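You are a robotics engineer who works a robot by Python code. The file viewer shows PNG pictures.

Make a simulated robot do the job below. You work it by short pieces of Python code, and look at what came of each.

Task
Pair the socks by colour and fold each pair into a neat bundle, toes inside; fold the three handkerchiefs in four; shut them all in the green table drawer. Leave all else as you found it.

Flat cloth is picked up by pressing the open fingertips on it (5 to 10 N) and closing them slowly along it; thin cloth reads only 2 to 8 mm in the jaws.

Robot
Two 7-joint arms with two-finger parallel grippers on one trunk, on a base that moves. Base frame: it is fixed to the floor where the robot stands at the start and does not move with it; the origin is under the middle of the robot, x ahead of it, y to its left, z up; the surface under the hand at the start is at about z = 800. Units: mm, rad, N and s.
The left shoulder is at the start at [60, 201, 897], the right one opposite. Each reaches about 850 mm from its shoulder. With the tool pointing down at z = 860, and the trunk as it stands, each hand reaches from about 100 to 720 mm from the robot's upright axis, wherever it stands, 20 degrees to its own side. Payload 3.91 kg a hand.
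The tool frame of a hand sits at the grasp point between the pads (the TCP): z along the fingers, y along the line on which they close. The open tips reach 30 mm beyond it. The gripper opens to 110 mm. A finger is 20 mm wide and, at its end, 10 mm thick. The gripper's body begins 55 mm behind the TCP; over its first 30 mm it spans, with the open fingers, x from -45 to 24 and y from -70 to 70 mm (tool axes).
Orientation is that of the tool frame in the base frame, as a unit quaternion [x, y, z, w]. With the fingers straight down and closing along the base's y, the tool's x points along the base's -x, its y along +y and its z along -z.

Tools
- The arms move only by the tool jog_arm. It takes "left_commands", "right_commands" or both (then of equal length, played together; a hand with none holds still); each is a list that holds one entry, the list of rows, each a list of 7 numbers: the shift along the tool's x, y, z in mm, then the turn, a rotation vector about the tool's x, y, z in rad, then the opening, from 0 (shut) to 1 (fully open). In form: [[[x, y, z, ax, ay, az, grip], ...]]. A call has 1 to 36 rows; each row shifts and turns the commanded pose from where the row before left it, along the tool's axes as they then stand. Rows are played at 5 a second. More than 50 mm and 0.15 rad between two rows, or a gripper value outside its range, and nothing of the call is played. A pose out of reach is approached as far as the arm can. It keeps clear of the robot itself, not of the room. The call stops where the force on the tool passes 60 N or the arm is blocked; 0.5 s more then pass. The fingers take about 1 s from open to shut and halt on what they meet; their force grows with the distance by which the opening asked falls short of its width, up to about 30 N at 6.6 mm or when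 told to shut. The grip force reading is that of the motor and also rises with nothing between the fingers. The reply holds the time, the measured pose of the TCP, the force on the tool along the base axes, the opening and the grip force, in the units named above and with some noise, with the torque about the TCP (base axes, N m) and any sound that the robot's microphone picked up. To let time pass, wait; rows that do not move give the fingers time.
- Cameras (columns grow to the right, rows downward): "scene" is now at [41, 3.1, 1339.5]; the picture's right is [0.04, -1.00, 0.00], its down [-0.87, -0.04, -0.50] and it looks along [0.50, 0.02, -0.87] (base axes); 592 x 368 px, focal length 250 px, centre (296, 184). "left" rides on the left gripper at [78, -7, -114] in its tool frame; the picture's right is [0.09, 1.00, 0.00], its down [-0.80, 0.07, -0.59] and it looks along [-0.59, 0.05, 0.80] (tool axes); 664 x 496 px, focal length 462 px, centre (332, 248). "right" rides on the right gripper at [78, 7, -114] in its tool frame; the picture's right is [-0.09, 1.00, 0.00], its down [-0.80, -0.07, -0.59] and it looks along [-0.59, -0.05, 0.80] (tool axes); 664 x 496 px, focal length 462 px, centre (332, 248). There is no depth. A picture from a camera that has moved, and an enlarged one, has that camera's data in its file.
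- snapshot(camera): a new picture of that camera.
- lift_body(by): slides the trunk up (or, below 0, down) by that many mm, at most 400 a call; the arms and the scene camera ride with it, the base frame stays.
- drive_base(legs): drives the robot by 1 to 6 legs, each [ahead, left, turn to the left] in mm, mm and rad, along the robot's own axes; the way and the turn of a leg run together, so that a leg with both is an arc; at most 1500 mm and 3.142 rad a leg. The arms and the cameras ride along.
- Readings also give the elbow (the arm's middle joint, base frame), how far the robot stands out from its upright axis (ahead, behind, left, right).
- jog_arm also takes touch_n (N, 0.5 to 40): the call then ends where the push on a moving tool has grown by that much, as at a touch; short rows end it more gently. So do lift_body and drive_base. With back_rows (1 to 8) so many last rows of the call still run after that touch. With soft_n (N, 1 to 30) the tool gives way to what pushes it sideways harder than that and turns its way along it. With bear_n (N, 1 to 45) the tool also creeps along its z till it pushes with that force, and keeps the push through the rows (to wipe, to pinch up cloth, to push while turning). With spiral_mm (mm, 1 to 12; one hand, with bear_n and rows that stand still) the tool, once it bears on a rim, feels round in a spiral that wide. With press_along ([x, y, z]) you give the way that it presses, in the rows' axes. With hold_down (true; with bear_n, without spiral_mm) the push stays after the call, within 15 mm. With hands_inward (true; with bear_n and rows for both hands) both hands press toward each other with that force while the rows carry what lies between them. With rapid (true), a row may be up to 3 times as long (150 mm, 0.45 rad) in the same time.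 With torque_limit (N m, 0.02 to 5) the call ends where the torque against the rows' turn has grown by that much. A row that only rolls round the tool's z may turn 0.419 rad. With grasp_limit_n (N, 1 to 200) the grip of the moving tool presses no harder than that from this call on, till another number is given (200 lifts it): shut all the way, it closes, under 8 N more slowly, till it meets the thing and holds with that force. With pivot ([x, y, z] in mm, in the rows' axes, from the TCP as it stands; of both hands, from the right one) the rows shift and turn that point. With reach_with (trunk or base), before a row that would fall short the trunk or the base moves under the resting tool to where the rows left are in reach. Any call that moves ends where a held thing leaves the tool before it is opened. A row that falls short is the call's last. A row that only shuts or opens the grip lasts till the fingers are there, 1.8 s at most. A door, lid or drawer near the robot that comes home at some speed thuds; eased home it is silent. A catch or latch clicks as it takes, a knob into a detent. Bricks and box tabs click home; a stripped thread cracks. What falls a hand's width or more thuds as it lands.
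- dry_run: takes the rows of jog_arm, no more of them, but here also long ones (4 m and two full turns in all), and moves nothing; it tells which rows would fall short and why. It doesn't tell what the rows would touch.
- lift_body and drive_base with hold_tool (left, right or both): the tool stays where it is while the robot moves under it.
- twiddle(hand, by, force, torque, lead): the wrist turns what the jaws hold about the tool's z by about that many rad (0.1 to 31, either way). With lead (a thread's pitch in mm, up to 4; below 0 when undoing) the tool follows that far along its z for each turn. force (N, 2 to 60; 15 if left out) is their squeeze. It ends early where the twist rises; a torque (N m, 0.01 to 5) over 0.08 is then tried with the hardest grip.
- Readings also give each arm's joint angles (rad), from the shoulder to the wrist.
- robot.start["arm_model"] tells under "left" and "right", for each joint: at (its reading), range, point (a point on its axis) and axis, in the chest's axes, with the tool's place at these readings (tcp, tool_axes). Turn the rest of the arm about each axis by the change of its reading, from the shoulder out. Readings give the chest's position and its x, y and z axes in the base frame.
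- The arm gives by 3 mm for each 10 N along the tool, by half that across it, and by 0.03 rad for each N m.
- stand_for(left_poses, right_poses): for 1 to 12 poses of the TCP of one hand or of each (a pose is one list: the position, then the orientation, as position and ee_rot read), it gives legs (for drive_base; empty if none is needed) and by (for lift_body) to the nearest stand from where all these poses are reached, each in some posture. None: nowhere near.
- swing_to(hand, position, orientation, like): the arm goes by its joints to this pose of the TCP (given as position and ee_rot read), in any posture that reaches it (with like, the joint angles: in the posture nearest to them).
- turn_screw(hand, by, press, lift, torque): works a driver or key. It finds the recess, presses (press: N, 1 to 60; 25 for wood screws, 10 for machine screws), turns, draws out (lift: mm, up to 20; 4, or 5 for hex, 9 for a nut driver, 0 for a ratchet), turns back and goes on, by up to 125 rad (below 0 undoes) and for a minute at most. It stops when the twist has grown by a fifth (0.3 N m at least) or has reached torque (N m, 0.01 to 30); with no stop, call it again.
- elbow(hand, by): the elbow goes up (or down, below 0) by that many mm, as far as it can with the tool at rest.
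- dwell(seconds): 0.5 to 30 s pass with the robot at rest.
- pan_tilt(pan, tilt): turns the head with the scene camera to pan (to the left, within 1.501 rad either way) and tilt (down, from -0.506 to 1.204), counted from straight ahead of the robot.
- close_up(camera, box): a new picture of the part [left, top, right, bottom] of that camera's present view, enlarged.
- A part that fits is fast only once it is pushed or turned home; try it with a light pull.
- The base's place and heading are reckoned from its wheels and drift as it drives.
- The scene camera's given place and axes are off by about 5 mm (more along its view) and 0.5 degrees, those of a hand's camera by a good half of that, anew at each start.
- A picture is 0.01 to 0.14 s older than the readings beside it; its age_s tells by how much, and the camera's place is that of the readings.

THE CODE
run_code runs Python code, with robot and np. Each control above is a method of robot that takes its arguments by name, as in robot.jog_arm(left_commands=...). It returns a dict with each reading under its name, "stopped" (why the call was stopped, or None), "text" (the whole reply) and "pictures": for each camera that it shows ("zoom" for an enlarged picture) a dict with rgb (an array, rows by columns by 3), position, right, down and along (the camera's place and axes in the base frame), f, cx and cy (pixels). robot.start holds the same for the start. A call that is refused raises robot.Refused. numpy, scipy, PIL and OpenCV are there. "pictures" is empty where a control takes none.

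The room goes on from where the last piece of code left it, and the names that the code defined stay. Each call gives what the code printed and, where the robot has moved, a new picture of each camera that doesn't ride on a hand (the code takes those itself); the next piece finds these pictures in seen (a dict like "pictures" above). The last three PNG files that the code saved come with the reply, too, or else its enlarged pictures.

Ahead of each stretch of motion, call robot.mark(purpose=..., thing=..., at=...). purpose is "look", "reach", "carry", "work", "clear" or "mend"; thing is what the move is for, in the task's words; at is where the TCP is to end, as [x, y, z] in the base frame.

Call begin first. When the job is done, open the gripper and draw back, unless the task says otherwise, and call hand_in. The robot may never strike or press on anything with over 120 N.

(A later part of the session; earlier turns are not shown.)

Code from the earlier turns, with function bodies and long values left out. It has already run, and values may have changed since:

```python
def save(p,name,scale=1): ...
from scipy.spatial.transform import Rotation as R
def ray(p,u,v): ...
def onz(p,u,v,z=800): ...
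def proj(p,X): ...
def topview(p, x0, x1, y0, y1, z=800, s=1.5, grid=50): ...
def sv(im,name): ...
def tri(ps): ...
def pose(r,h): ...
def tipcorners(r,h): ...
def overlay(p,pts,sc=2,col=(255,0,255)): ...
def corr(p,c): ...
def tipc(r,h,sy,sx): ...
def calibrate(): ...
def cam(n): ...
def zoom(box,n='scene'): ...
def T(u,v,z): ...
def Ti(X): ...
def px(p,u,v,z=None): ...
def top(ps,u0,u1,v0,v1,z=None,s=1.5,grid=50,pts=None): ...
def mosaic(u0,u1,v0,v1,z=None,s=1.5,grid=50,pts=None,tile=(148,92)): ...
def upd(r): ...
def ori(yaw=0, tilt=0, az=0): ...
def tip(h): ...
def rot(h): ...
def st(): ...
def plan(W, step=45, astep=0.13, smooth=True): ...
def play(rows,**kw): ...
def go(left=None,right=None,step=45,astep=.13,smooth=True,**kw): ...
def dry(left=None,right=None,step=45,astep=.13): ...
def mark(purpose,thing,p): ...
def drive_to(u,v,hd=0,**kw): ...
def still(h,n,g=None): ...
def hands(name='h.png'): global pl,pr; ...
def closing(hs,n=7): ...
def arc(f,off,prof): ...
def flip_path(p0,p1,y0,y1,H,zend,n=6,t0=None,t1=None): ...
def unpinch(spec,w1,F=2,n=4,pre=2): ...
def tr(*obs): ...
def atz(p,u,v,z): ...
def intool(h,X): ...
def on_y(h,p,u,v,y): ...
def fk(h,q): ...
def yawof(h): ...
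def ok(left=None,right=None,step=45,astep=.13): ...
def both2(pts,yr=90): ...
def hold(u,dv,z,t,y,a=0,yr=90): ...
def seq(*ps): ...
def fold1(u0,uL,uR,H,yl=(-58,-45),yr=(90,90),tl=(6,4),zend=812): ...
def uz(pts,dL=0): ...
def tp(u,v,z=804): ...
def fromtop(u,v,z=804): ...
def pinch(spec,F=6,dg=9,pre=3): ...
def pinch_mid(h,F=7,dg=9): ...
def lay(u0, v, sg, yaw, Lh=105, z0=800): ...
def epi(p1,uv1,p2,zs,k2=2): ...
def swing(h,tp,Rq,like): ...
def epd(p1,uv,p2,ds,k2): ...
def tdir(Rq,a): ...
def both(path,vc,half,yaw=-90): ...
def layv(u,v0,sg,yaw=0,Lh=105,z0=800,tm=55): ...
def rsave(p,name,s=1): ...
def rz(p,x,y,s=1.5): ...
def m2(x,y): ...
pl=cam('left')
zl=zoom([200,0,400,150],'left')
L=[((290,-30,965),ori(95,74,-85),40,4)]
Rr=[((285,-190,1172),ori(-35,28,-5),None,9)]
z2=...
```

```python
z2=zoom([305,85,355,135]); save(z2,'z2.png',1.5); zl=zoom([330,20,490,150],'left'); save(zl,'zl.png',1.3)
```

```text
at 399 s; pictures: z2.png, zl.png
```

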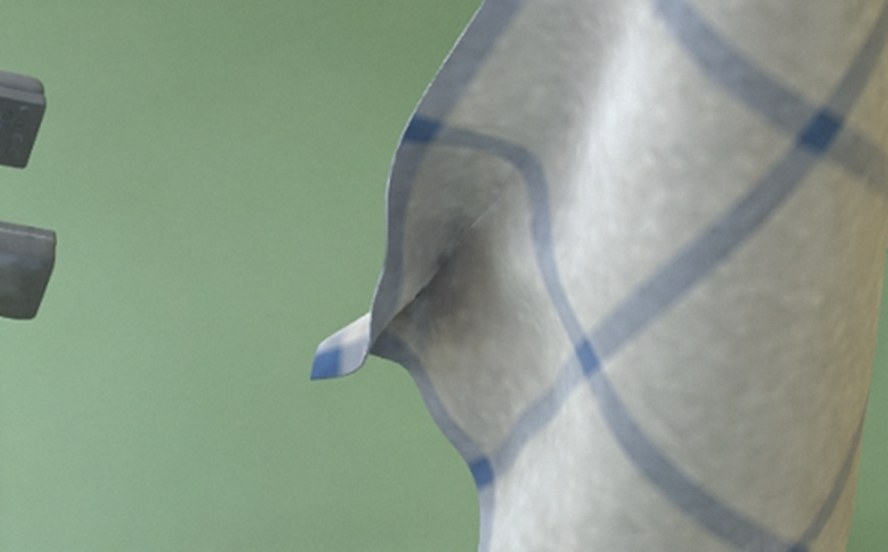

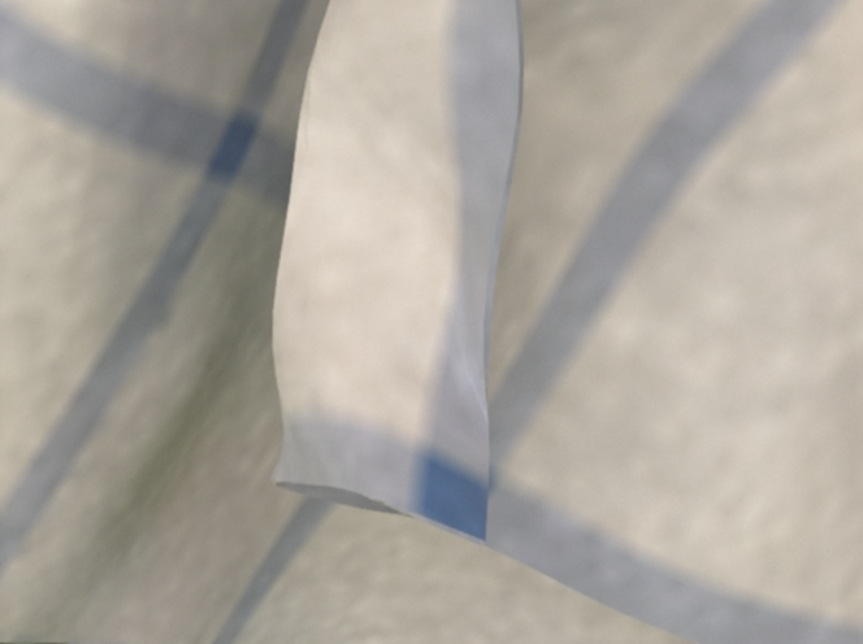

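```python
print('corner',tr((z2,311/1.5,379/1.5),(zl,486/1.3,540/1.3)))
print('blue inner',tr((z2,341/1.5,348/1.5),(zl,424/1.3,452/1.3)))
print('blue on e1',tr((z2,339/1.5,377/1.5),(zl,488/1.3,482/1.3)),'on e2',tr((z2,316/1.5,353/1.5),(zl,413/1.3,513/1.3)))
for uv in [(277,483),(488,420),(490,300),(510,180),(522,50)]:
    print(uv,[(tuple(map(int,a)),tuple(map(int,b))) for a,b in epd(zl,(uv[0]/1.3,uv[1]/1.3),z2,np.arange(215,275,8),1.5)])
print('cross2',tr((z2,482/1.5,472/1.5),(zl,480/1.3,490/1.3)))
```

```text
corner (array([255.2, -95. , 943.7]), [array([-0.9,  1.3]), array([-2. , -4.3])])
blue inner (array([ 261.8, -101.9,  947.3]), [array([-0.8,  1.3]), array([-1.9, -4. ])])
blue on e1 (array([ 255.2, -101.6,  945. ]), [array([-0.4,  0.7]), array([-0.9, -2. ])]) on e2 (array([262.3, -96.2, 944.8]), [array([-1.1,  1.7]), array([-2.5, -5.2])])
(277, 483) [((275, -94, 947), (304, 309)), ((274, -100, 942), (330, 326)), ((274, -107, 938), (355, 342)), ((273, -113, 933), (380, 358)), ((273, -120, 928), (405, 374)), ((273, -126, 924), (430, 390)), ((272, -132, 919), (454, 405)), ((272, -139, 914), (479, 421))]
(488, 420) [((257, -97, 954), (320, 341)), ((256, -103, 950), (347, 359)), ((255, -110, 946), (374, 377)), ((254, -117, 941), (401, 394)), ((253, -123, 937), (427, 411)), ((252, -130, 932), (453, 429)), ((251, -136, 928), (478, 446)), ((250, -143, 924), (504, 463))]
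(490, 300) [((259, -102, 963), (347, 310)), ((258, -109, 959), (375, 327)), ((257, -116, 954), (403, 344)), ((256, -123, 950), (431, 361)), ((255, -129, 946), (458, 377)), ((254, -136, 942), (485, 394)), ((253, -143, 938), (512, 410)), ((252, -150, 934), (539, 426))]
(510, 180) [((259, -107, 971), (372, 282)), ((258, -114, 967), (401, 298)), ((257, -121, 963), (430, 315)), ((256, -128, 960), (459, 331)), ((255, -135, 956), (487, 347)), ((254, -142, 952), (515, 362)), ((253, -149, 948), (544, 378)), ((252, -156, 944), (571, 394))]
(522, 50) [((261, -112, 980), (396, 249)), ((260, -119, 976), (427, 265)), ((259, -126, 973), (457, 280)), ((258, -133, 969), (487, 295)), ((257, -140, 966), (516, 310)), ((256, -147, 962), (546, 325)), ((255, -155, 959), (575, 340)), ((254, -162, 956), (604, 355))]
cross2 (array([ 249.9, -137.7,  918.9]), [array([-1.4,  2. ]), array([-2.5, -5.5])])
at 399 s; pictures: none, as the robot has not moved
```

```python
def oriz(az,tilt,roll):
    return ori(az+180,tilt,az)*R.from_rotvec([0,0,np.radians(roll)])
Rq=oriz(-25,78,12); print(tdir(Rq,[1,0,0]).round(2),tdir(Rq,[0,0,1]).round(2))
g=np.array([270,-112,960.]); zt=tdir(Rq,[0,0,1])
L=[((245,-50,968),oriz(-55,76,5),36),(g-zt*48,Rq,30,2)]
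if ok(left=L):
    mark('reach','white handkerchief',g); go(left=L); st(); hands('h.png')
    z2=zoom([295,80,365,140]); save(z2,'z2.png',1.5); zl=zoom([230,20,450,210],'left'); save(zl,'zl.png',1.3)
```

```text
[ 0.1  -0.27  0.96] [ 0.89 -0.41 -0.21]
left hand would fall short: row 8 (row 8: the arm would meet the robot's body; short by 5.0 mm and 0.035 rad; another posture of the arm reaches the last pose; with reach_with the robot looks for a place from which the rows are in reach)
at 400 s; pictures: scene
```

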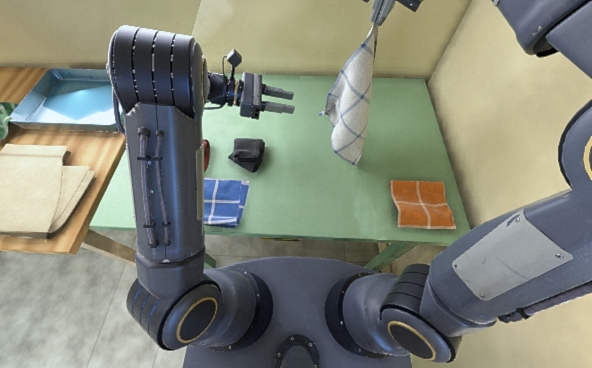

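```python
Rq=oriz(-54,78,12); g=np.array([338,-113,950.]); zt=tdir(Rq,[0,0,1])
L=[((295,-45,965),oriz(-68,76,6),36,5),(g-zt*55+[0,0,5],Rq,32,3)]
Rr=[((310,-190,1172),ori(-65,28,-35),None),((310,-190,1158),None,None)]
if ok(left=L,right=Rr):
    mark('reach','white handkerchief',g); go(left=L,right=Rr); st()
```

```text
left tip [305.1 -70.1 966.5] z [ 0.57 -0.79 -0.2 ] w 31.6 gf 0.1 F [-0.7  0.5 -0.4] elb [ -16.   81. 1264.] q [-0.75  0.74 -0.84  1.99  2.1   1.15  0.43]
right tip [ 309.5 -190.4 1158.3] z [ 0.39 -0.27 -0.88] w 1.8 gf 30.2 F [ 0.5  0.2 -0.4] elb [ -68. -233. 1293.] q [-0.86  0.55 -0.54  0.98 -0.45  1.52  1.46]
t 401.6 stopped None out [580.0, 290.0, 300.0, 300.0] base [-244.  -61.    0.] chest z 976.1
at 402 s; pictures: scene
```

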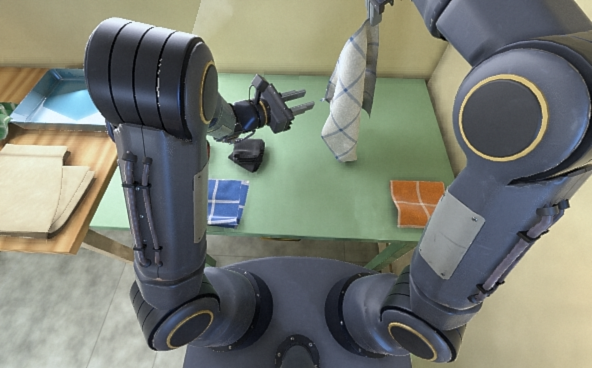

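```python
hands('h.png'); z2=zoom([290,70,370,140]); save(z2,'z2.png',1.5); zl=zoom([220,10,460,210],'left'); save(zl,'zl.png',1.3)
```

```text
at 403 s; pictures: h.png, z2.png, zl.png
```

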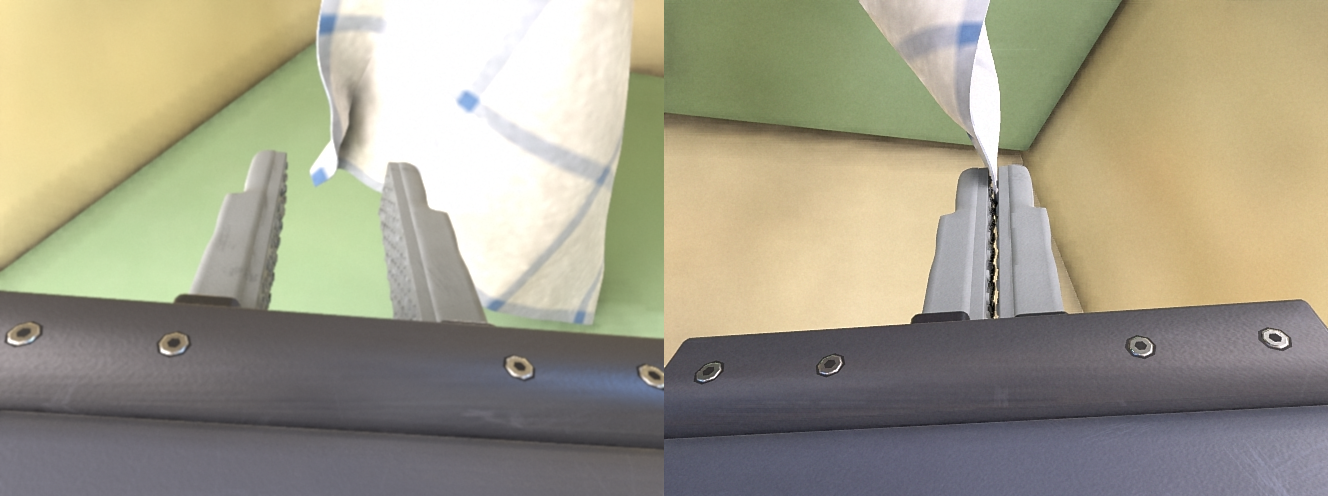

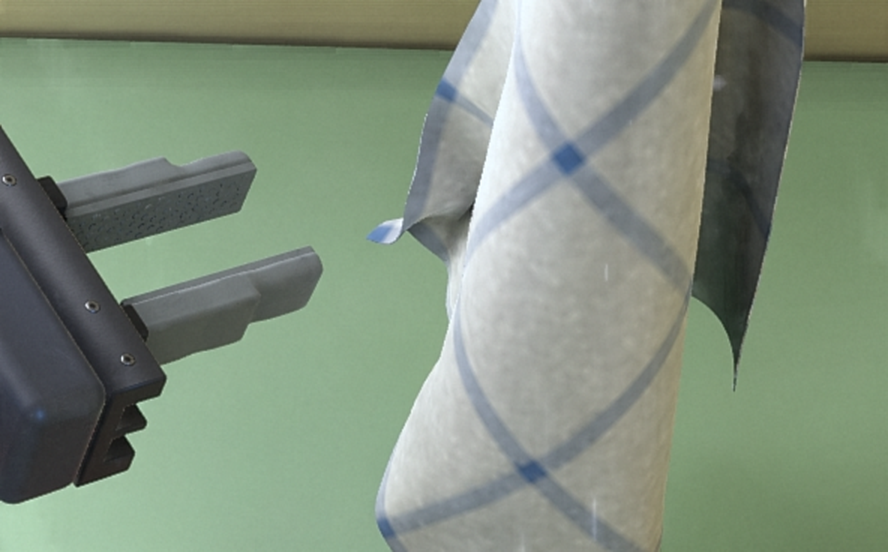

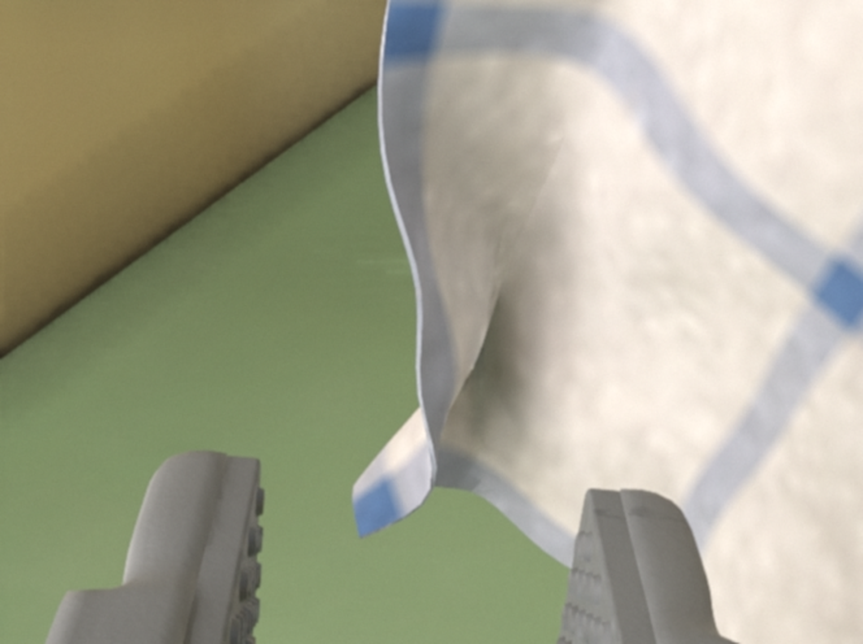

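```python
Rq=rot('left'); 
for nm,a,b in [('corner',(366,239),(359,537)),('kink',(403,232),(436,485)),('stripe',(436,88),(385,35)),('crossin',(569,158),(845,292))]:
    X=tr((z2,a[0]/1.5,a[1]/1.5),(zl,b[0]/1.3,b[1]/1.3)); print(nm,X, (intool('left',T(*X[0]))-[0,0,30]).round(1))
for uv in [(420,390),(418,280),(440,487),(480,492),(560,560),(500,290)]:
    L_=epd(zl,(uv[0]/1.3,uv[1]/1.3),z2,np.arange(205,265,8),1.5)
    print(uv,[(tuple(map(int,intool('left',T(*a))-[0,0,30])),tuple(map(int,b))) for a,b in L_])
```

```text
corner (array([ 341.2, -103.5,  929.7]), [array([-0.1,  0.3]), array([-0.4, -0.7])]) [-27.6  -4.1  54.7]
kink (array([ 336.4, -115.4,  934.7]), [array([-1.2,  4.5]), array([ -6. , -11.1])]) [-19.2   5.2  60.4]
stripe (array([ 339.5, -121.2,  993.7]), [array([0. , 1.9]), array([-3.7, -4.8])]) [38.8 -6.3 54.7]
crossin (array([ 303.8, -157.8,  970.5]), [array([-16.7,  45.2]), array([ -45.7, -122.7])]) [28.8 47.3 68.1]
(420, 390) [((-4, 1, 52), (397, 207)), ((-6, 2, 60), (410, 209)), ((-10, 3, 68), (424, 212)), ((-12, 3, 75), (437, 214)), ((-16, 3, 82), (450, 216)), ((-19, 4, 89), (462, 218)), ((-22, 4, 97), (475, 220)), ((-25, 5, 104), (487, 222))]
(418, 280) [((8, 0, 57), (420, 173)), ((6, 1, 65), (434, 174)), ((3, 1, 72), (448, 175)), ((1, 1, 80), (462, 177)), ((-1, 1, 88), (476, 178)), ((-3, 2, 95), (490, 179)), ((-6, 2, 103), (503, 180)), ((-8, 3, 110), (516, 181))]
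(440, 487) [((-15, 6, 47), (379, 242)), ((-18, 6, 54), (392, 245)), ((-22, 7, 62), (404, 248)), ((-25, 7, 69), (417, 252)), ((-29, 7, 76), (429, 255)), ((-33, 8, 84), (441, 258)), ((-36, 9, 90), (453, 261)), ((-40, 10, 98), (464, 264))]
(480, 492) [((-15, 11, 46), (386, 254)), ((-18, 12, 54), (399, 258)), ((-22, 13, 61), (412, 261)), ((-25, 14, 68), (425, 265)), ((-29, 14, 75), (437, 268)), ((-32, 15, 83), (450, 272)), ((-36, 15, 90), (462, 275)), ((-39, 16, 97), (474, 278))]
(560, 560) [((-22, 23, 42), (386, 296)), ((-25, 24, 49), (399, 301)), ((-30, 25, 56), (412, 306)), ((-33, 26, 63), (425, 310)), ((-37, 27, 69), (437, 315)), ((-40, 28, 77), (449, 320)), ((-44, 30, 84), (461, 324)), ((-48, 31, 91), (473, 329))]
(500, 290) [((8, 11, 57), (435, 197)), ((6, 12, 64), (450, 199)), ((4, 13, 72), (465, 201)), ((0, 14, 79), (480, 203)), ((-1, 14, 87), (494, 205)), ((-4, 15, 95), (508, 207)), ((-6, 15, 102), (522, 209)), ((-9, 16, 110), (535, 211))]
at 403 s; pictures: none, as the robot has not moved
```

```python
Rq=rot('left'); t0=tip('left')
g=t0+tdir(Rq,[-14,2,70]); 
W=[(t0+tdir(Rq,[-14,2,38]),Rq,23,2),(g,Rq,23,3)]
if ok(left=W):
    mark('reach','white handkerchief',g); go(left=W); st(); hands('h.png')
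    z2=zoom([300,80,360,130]); save(z2,'z2.png',1.5); zl=zoom([240,80,440,260],'left'); save(zl,'zl.png',1.3)
```

```text
left tip [ 344.8 -122.5  937.7] z [ 0.57 -0.8  -0.2 ] w 22.6 gf 0.1 F [-0.8  0.5 -0.4] elb [  16.   43. 1232.] q [-0.74  0.92 -0.75  1.82  2.23  1.1   0.44]
right tip [ 309.6 -190.4 1158.1] z [ 0.39 -0.27 -0.88] w 1.8 gf 30.1 F [ 0.3  0.4 -0.5] elb [ -68. -233. 1294.] q [-0.86  0.55 -0.54  0.98 -0.45  1.52  1.46]
t 404.7 stopped None out [610.0, 290.0, 300.0, 300.0] base [-244.  -61.    0.] chest z 976.8
at 405 s; pictures: scene, h.png, z2.png, zl.png
```

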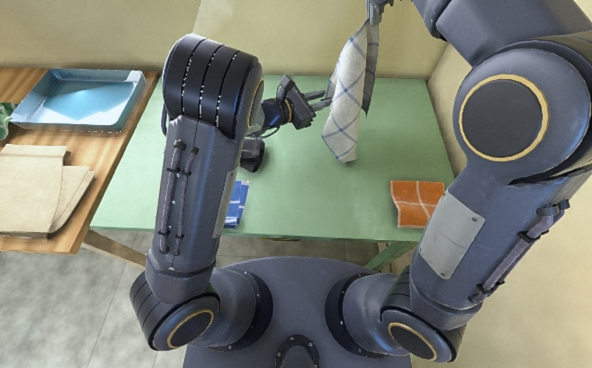

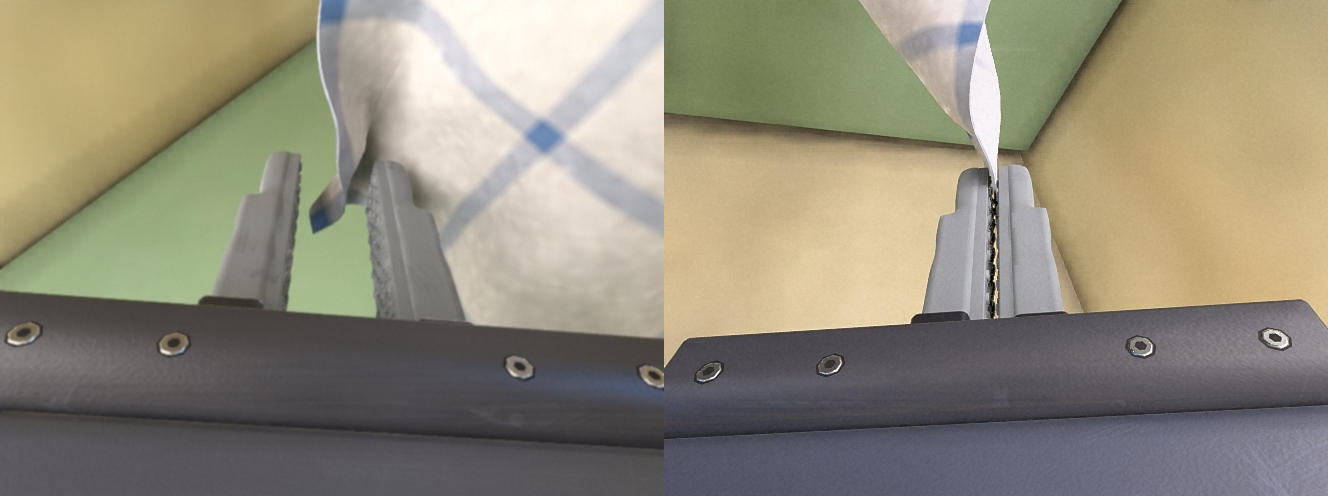

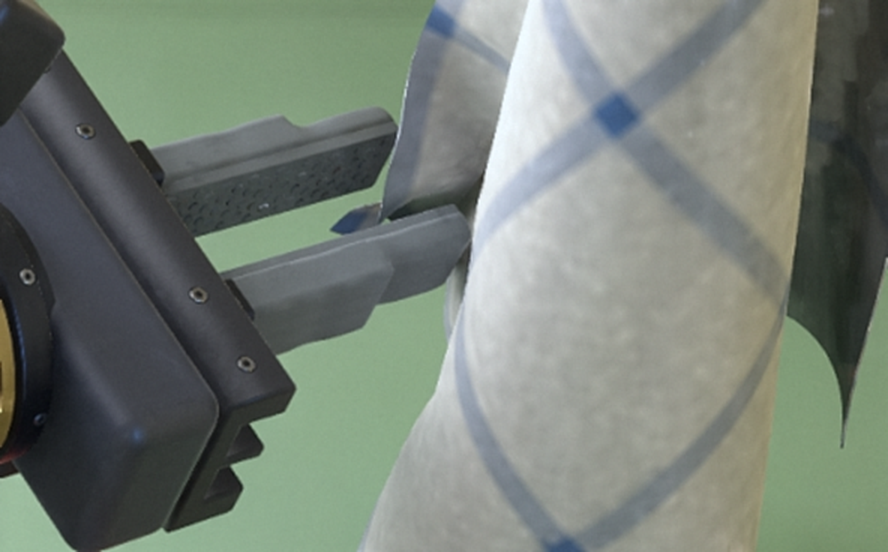

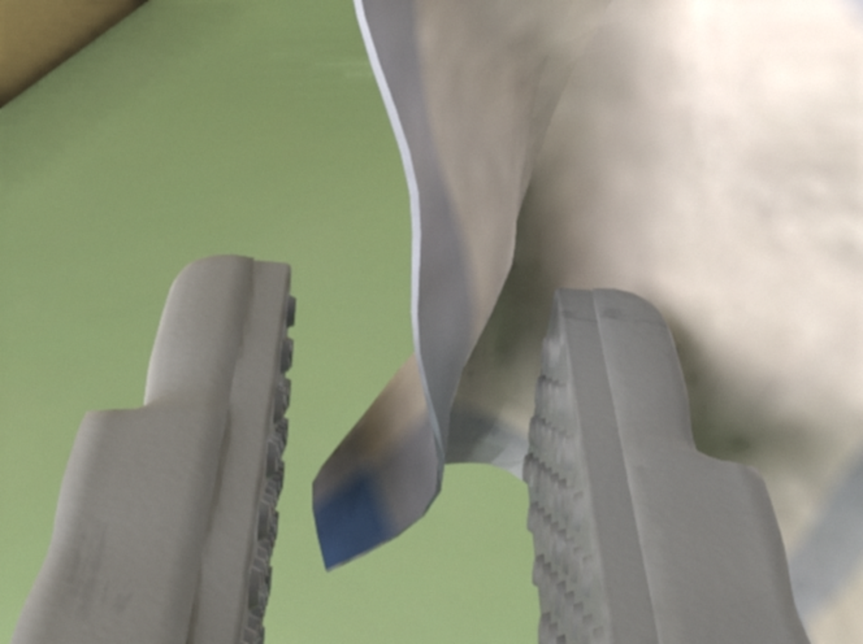

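```python
go(left=[(tip('left')+tdir(rot('left'),[0,1,2]),None,13,2),(None,None,0,2),(None,None,0,1)]); st()
zl=zoom([240,80,440,260],'left'); save(zl,'zl.png',1.3); z2=zoom([300,80,360,130]); save(z2,'z2.png',1.5)
```

```text
left tip [ 344.8 -125.2  937.4] z [ 0.57 -0.8  -0.21] w 1.8 gf 29.9 F [-0.8  0.4 -0.3] elb [  16.   42. 1232.] q [-0.74  0.92 -0.75  1.82  2.24  1.09  0.45]
right tip [ 309.6 -190.4 1158.2] z [ 0.39 -0.27 -0.88] w 1.8 gf 29.5 F [ 0.3  0.3 -0.3] elb [ -68. -233. 1293.] q [-0.86  0.55 -0.54  0.98 -0.45  1.52  1.46]
t 407.3 stopped None out [600.0, 290.0, 300.0, 300.0] base [-244.  -61.    0.] chest z 976.7
at 408 s; pictures: scene, zl.png, z2.png
```

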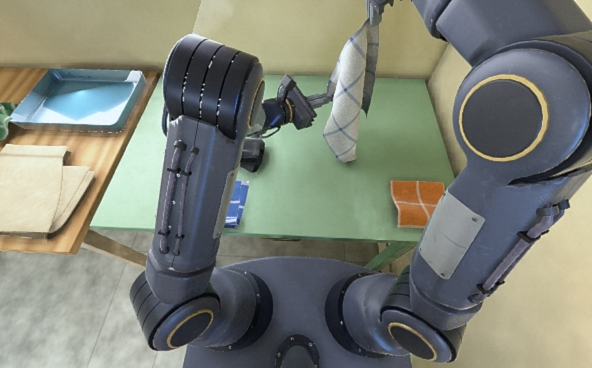

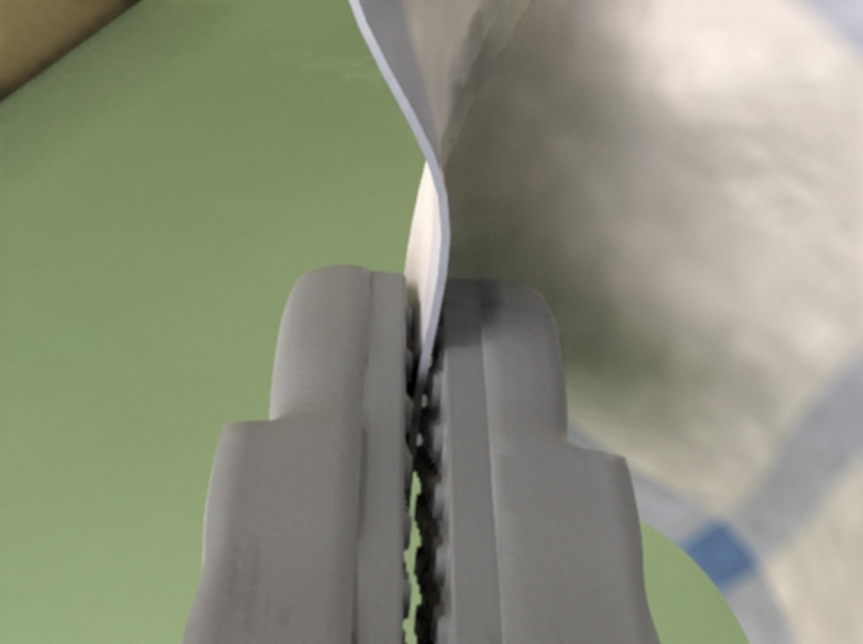

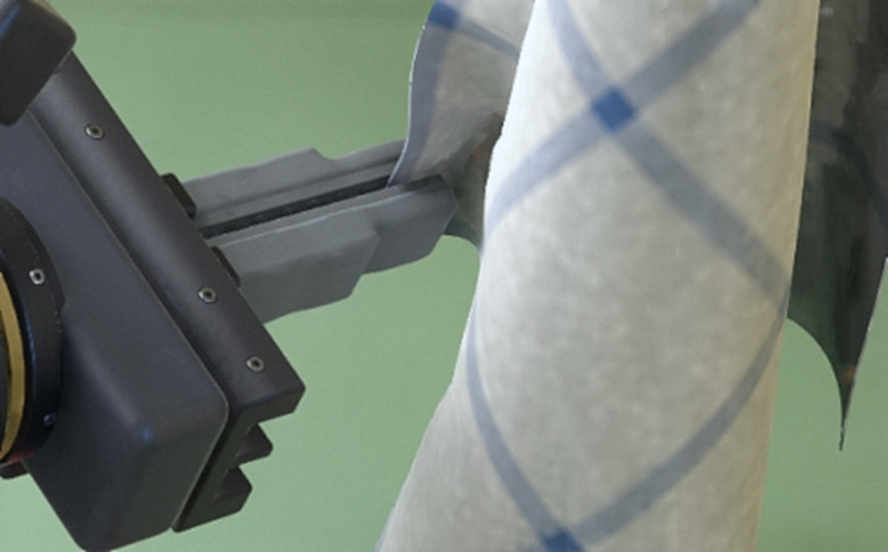

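```python
L=[((352,-42,1000),ori(108,42,-50),None),((368,6,1085),ori(90,27,0),None)]
Rr=[((338,-215,1128),ori(-78,27,-18),None),((368,-242,1085),ori(-90,27,0),None)]
if ok(left=L,right=Rr):
    mark('work','white handkerchief',L[-1][0]); go(left=L,right=Rr); st(); hands('h.png')
    z2=zoom([230,0,420,150]); save(z2,'z2.png',1.5)
```

```text
left tip [ 367.4    6.  1085.4] z [ 0.46  0.   -0.89] w 1.8 gf 30.0 F [0.  0.1 0.4] elb [ -50.  -17. 1243.] q [-1.06  0.95 -1.43  1.06  0.64  1.26  1.49]
right tip [ 368.5 -241.2 1084.6] z [ 0.45  0.   -0.89] w 1.8 gf 29.7 F [ 0.6  0.2 -0.5] elb [ -51. -277. 1287.] q [-0.6   0.5  -0.54  1.15 -0.15  1.13  1.7 ]
t 411.0 stopped None out [620.0, 290.0, 300.0, 300.0] base [-244.  -61.    0.] chest z 976.1
at 412 s; pictures: scene, h.png, z2.png
```

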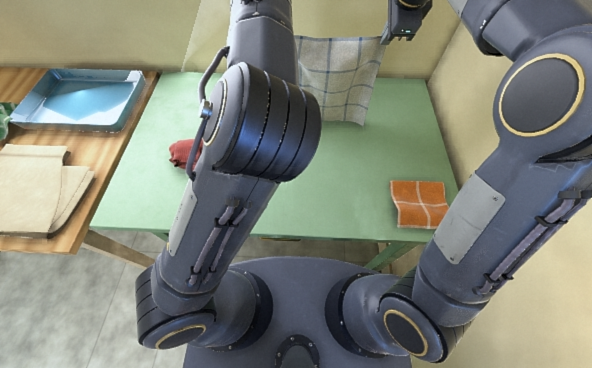

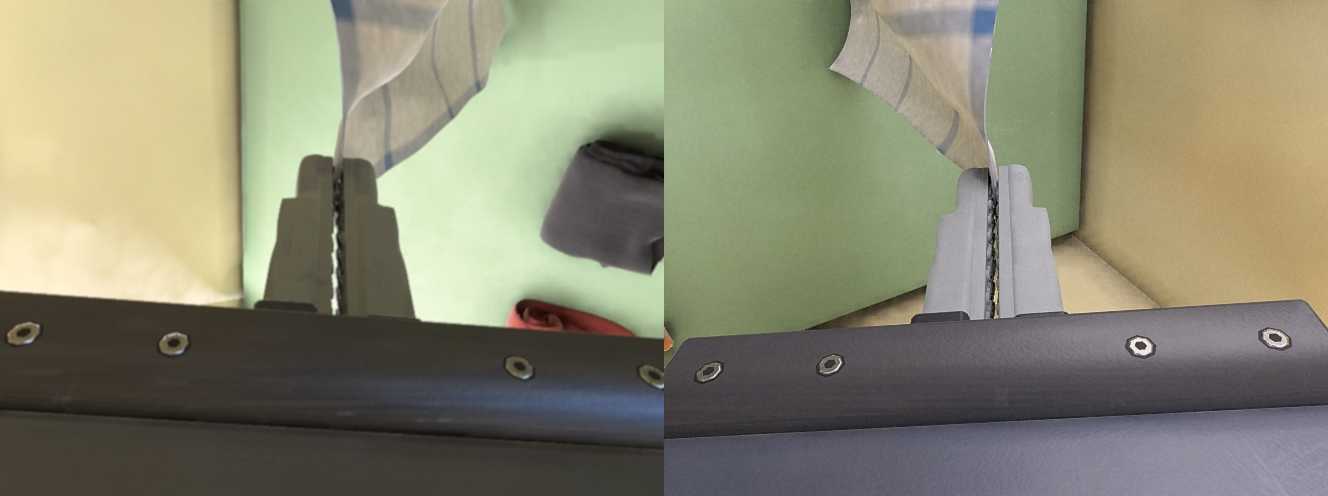

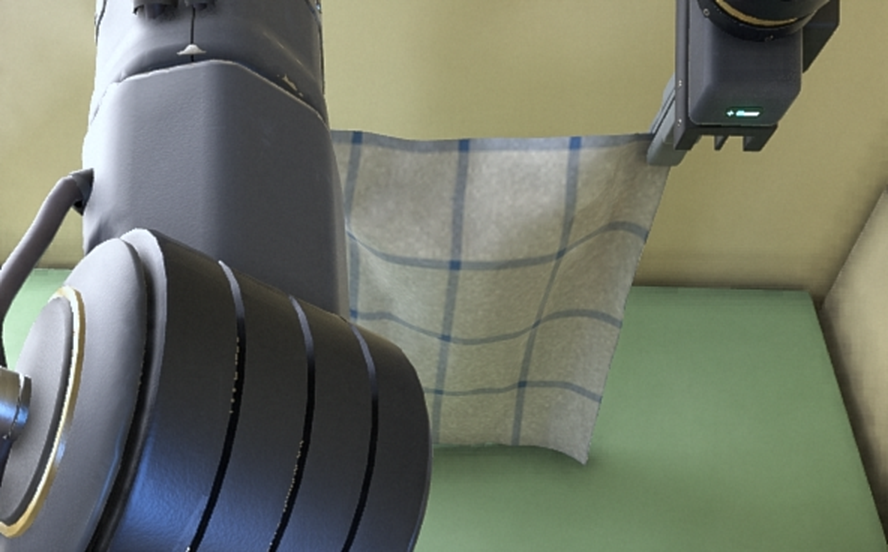

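```python
def both2(path,vc,half):
    L,_=both(path,vc,half,90); _,Rr=both(path,vc,half,-90); return L,Rr
path=[(350,1055,26),(295,1005,22),(210,925,15),(150,878,10),(98,836,4),(32,818,0)]
L,Rr=both2(path,[-118,-118,-118,-119,-121,-125],[126,128,128,128,128,128])
fold=[(74,856,-2),(122,898,-7),(162,901,-13),(201,881,-19),(233,852,-26),(255,826,-31),(267,817,-33),(277,810,-33)]
L2,R2=both2(fold,-125,128)
a=ok(left=L,right=Rr,step=35); b=ok(left=L+L2,right=Rr+R2); print(a,b)
if a and b:
    mark('work','white handkerchief',L[-1][0]); go(left=L,right=Rr,step=35); st(); hands('h.png')
    sv(mosaic(-20,360,-330,100,s=2),'m.png')
```

```text
True True
left tip [ 32.4   2.6 817.5] z [-0.    0.01 -1.  ] w 1.8 gf 30.2 F [0.5 0.1 0.6] elb [-146.   63. 1302.] q [-1.38  0.6  -0.88  2.3   0.25  0.65  1.91]
right tip [  31.5 -253.9  818.2] z [-0. -0. -1.] w 1.8 gf 29.8 F [ 0.1  0.2 -0.3] elb [-139. -333. 1303.] q [-0.77  0.18 -0.65  2.43 -0.4   0.65  2.01]
t 416.9 stopped None out [330.0, 290.0, 290.0, 340.0] base [-244.  -61.    0.] chest z 975.8
at 417 s; pictures: scene, h.png, m.png
```

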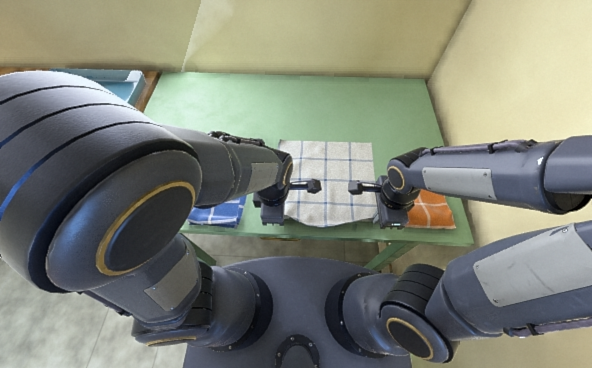

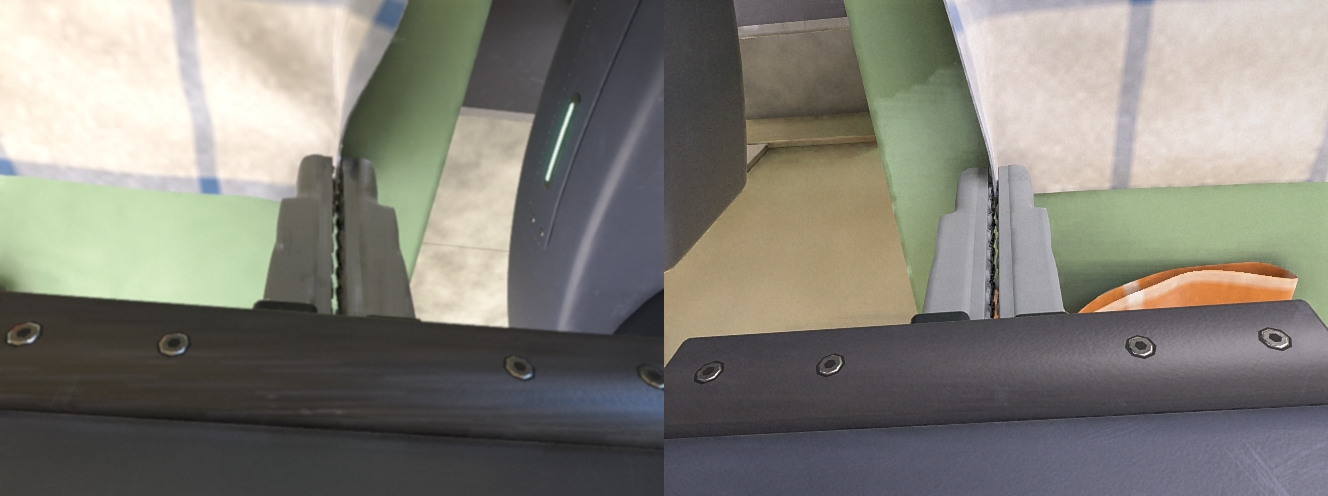

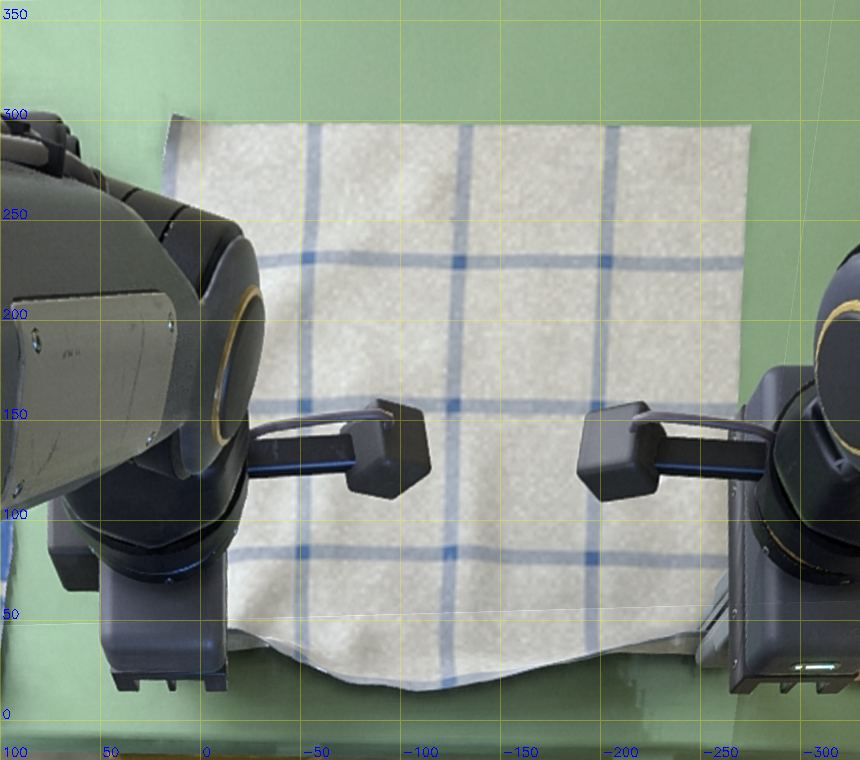

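```python
fold=[(74,856,-2),(122,898,-7),(163,901,-13),(203,881,-19),(236,852,-26),(258,826,-31),(270,817,-33),(280,811,-33)]
L,Rr=both2(fold,-129,131)
if ok(left=L,right=Rr):
    mark('work','white handkerchief',L[-1][0]); go(left=L,right=Rr,step=35); st(); hands('h.png')
    sv(mosaic(100,360,-330,100,s=2),'m.png')
```

```text
left tip [279.6   1.5 811.2] z [-0.55 -0.   -0.84] w 1.8 gf 30.2 F [ 0.9 -0.1  0.9] elb [ 111.   38. 1108.] q [-0.45  1.31 -0.65  0.75  0.38  1.82  1.68]
right tip [ 279.8 -261.2  812. ] z [-0.54  0.   -0.84] w 1.8 gf 29.4 F [-0.8 -0.4 -0.6] elb [ 116. -247. 1131.] q [-0.22  1.14 -0.5   0.88  0.08  1.75  1.52]
t 420.8 stopped None out [700.0, 290.0, 290.0, 290.0] base [-244.  -61.    0.] chest z 976.0
at 421 s; pictures: scene, h.png, m.png
```

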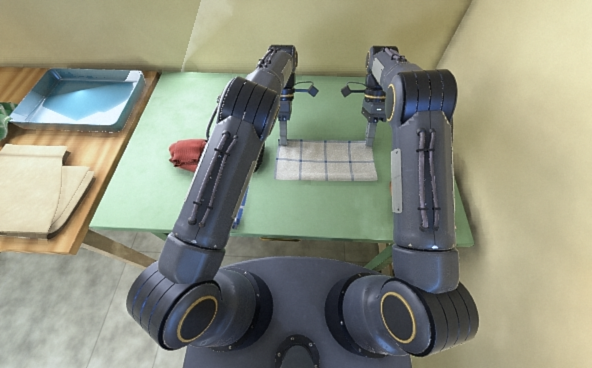

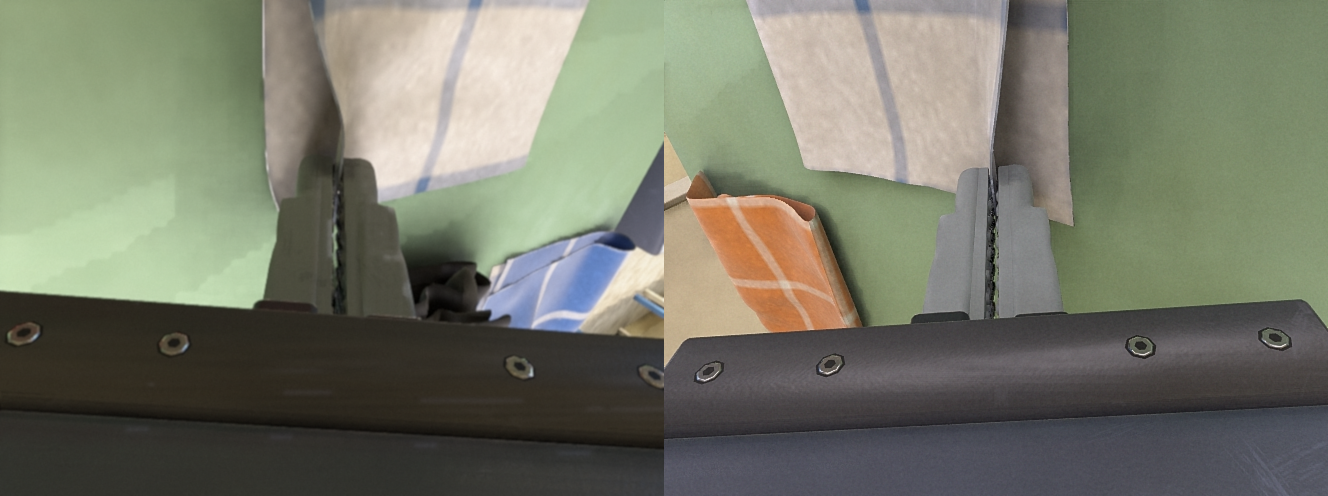

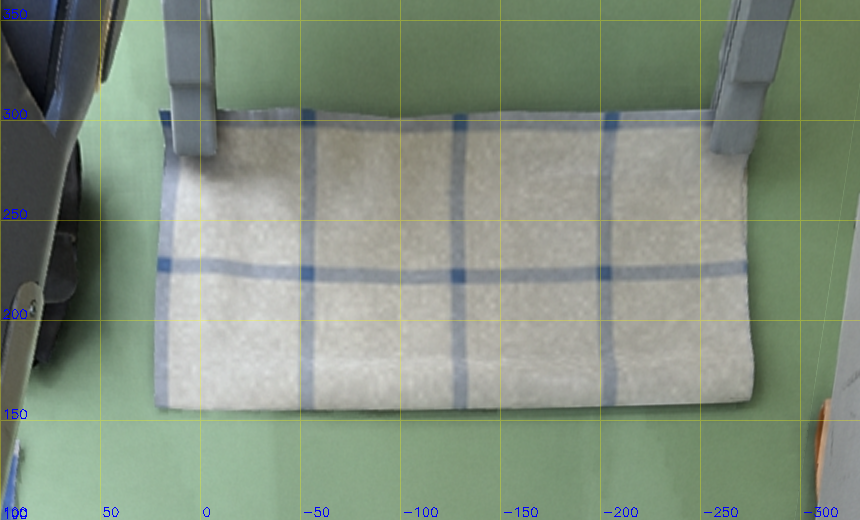

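```python
oL=ori(90,33,180); oR=ori(-90,33,180)
L=[((280,2,815),oL,18,2),((305,2,850),oL,22),((270,70,915),ori(50,12,180),30),((200,130,950),ori(10,10,0),40)]
Rr=[((280,-260,816),oR,18,2),((305,-260,850),oR,22),((285,-205,885),ori(-45,12,180),55),((230,-128,858),ori(0,0,0),84)]
if ok(left=L,right=Rr):
    mark('clear','white handkerchief',Rr[-1][0]); go(left=L,right=Rr); st(); hands('h.png')
    sv(mosaic(100,360,-330,100,s=2),'m.png')
```

```text
left tip [199.6 130.7 950.3] z [ 0.17  0.   -0.98] w 39.8 gf 0.1 F [0.2 0.  0.7] elb [-119.  217. 1300.] q [-0.59  0.23 -0.4   1.83 -0.34  1.02  0.51]
right tip [ 230.5 -127.6  858. ] z [ 0.   -0.01 -1.  ] w 83.8 gf 0.2 F [ 0.1  0.1 -0.3] elb [  -2. -254. 1262.] q [-0.52  0.67 -0.19  1.62 -0.26  1.    0.52]
t 425.5 stopped None out [530.0, 290.0, 340.0, 300.0] base [-244.  -61.    0.] chest z 976.5
at 426 s; pictures: scene, h.png, m.png
```

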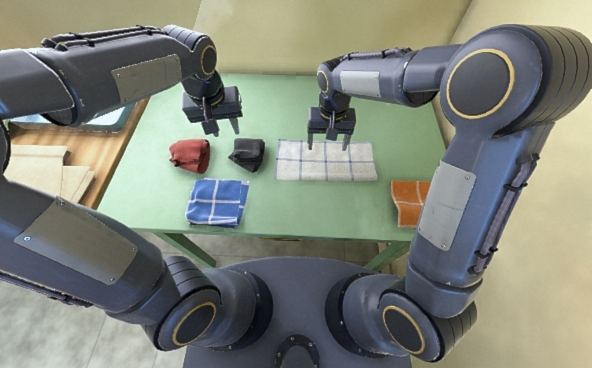

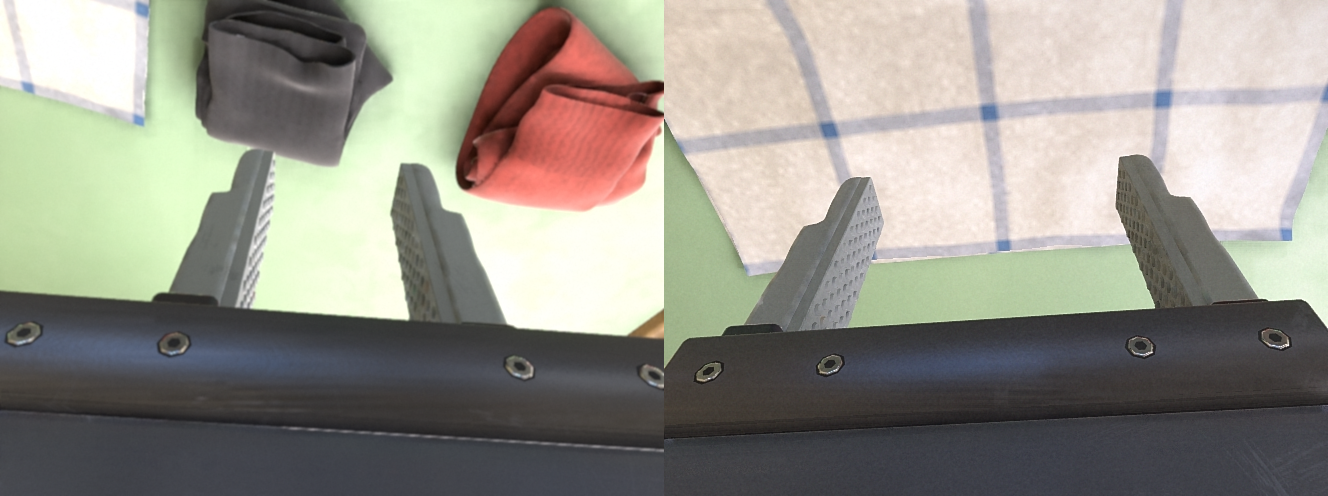

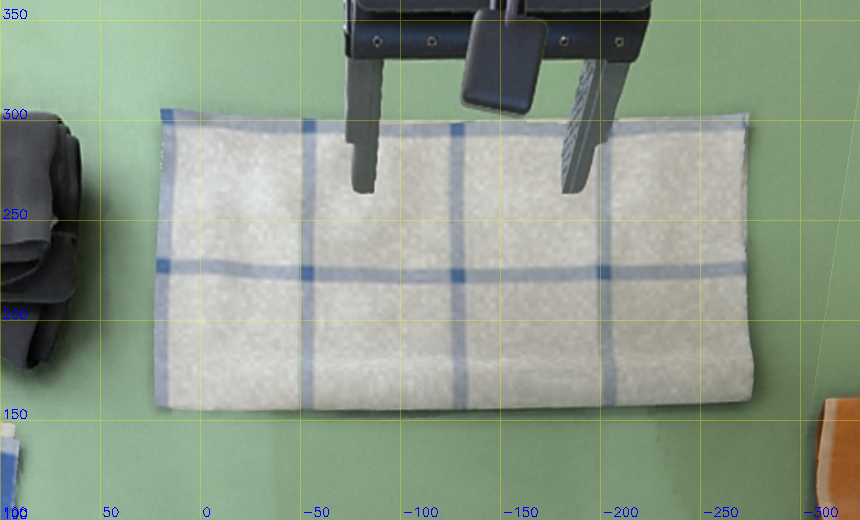

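```python
mark('reach','white handkerchief',(227,-126.5,803))
go(right=[((227,-126.5,812),ori(0,0,0),84,2),((227,-126.5,803.5),None,None,1)])
mark('work','white handkerchief',(227,-126.5,803))
pinch_mid('right'); st(); pr=cam('right'); save(pr,'pr.png'); z2=zoom([270,130,385,195]); save(z2,'z2.png',1.5)
```

```text
left tip [199.7 130.8 950.3] z [ 0.17  0.   -0.98] w 39.8 gf 0.1 F [0.1 0.2 0.7] elb [-118.  216. 1300.] q [-0.58  0.23 -0.4   1.83 -0.34  1.02  0.51]
right tip [ 227.3 -126.7  801.8] z [ 0.01  0.   -1.  ] w 11.9 gf 29.4 F [ 0.  -1.   6.8] elb [  21. -244. 1245.] q [-0.48  0.75 -0.2   1.69 -0.26  0.84  0.52]
t 432.1 stopped None out [520.0, 290.0, 340.0, 300.0] base [-244.  -61.    0.] chest z 976.4
at 432 s; pictures: scene, pr.png, z2.png
```

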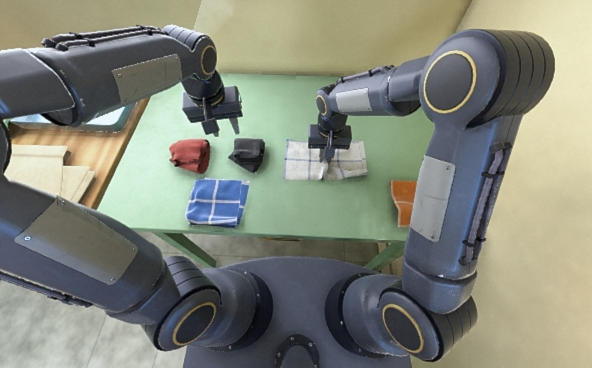

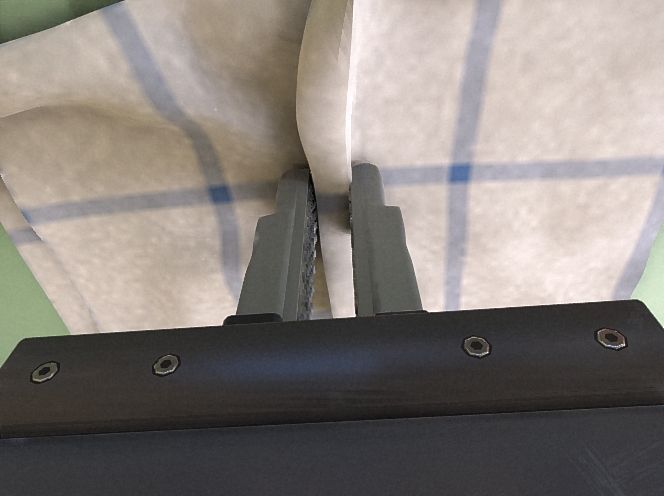

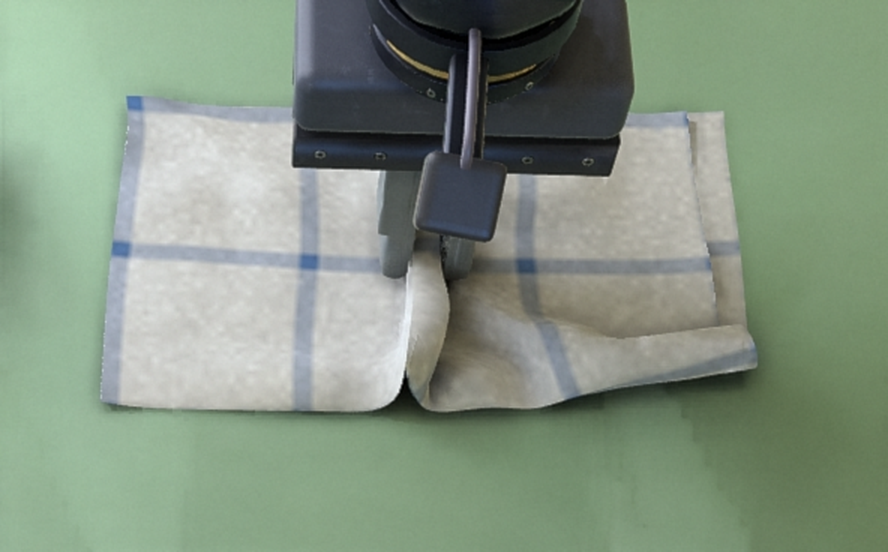

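```python
W=[((227,-126.5,860),None,None),((226,-128,925),None,None),((215,-150,950),None,None)]
if ok(right=W):
    mark('work','white handkerchief',W[-1][0]); go(right=W,step=32); st(); hands('h.png')
    z2=zoom([280,100,400,200]); save(z2,'z2.png',1.5)
```

```text
left tip [199.7 130.5 950.4] z [ 0.17  0.   -0.98] w 39.8 gf 0.1 F [0.3 0.  1. ] elb [-118.  216. 1300.] q [-0.58  0.23 -0.4   1.83 -0.34  1.02  0.51]
right tip [ 215.4 -150.3  947.4] z [ 0.01  0.   -1.  ] w 10.9 gf 27.5 F [ 0.2  0.4 -0.3] elb [ -49. -287. 1286.] q [-0.55  0.48 -0.18  1.57 -0.25  1.23  0.48]
t 434.0 stopped None out [510.0, 290.0, 340.0, 300.0] base [-244.  -61.    0.] chest z 976.4
at 435 s; pictures: scene, h.png, z2.png
```

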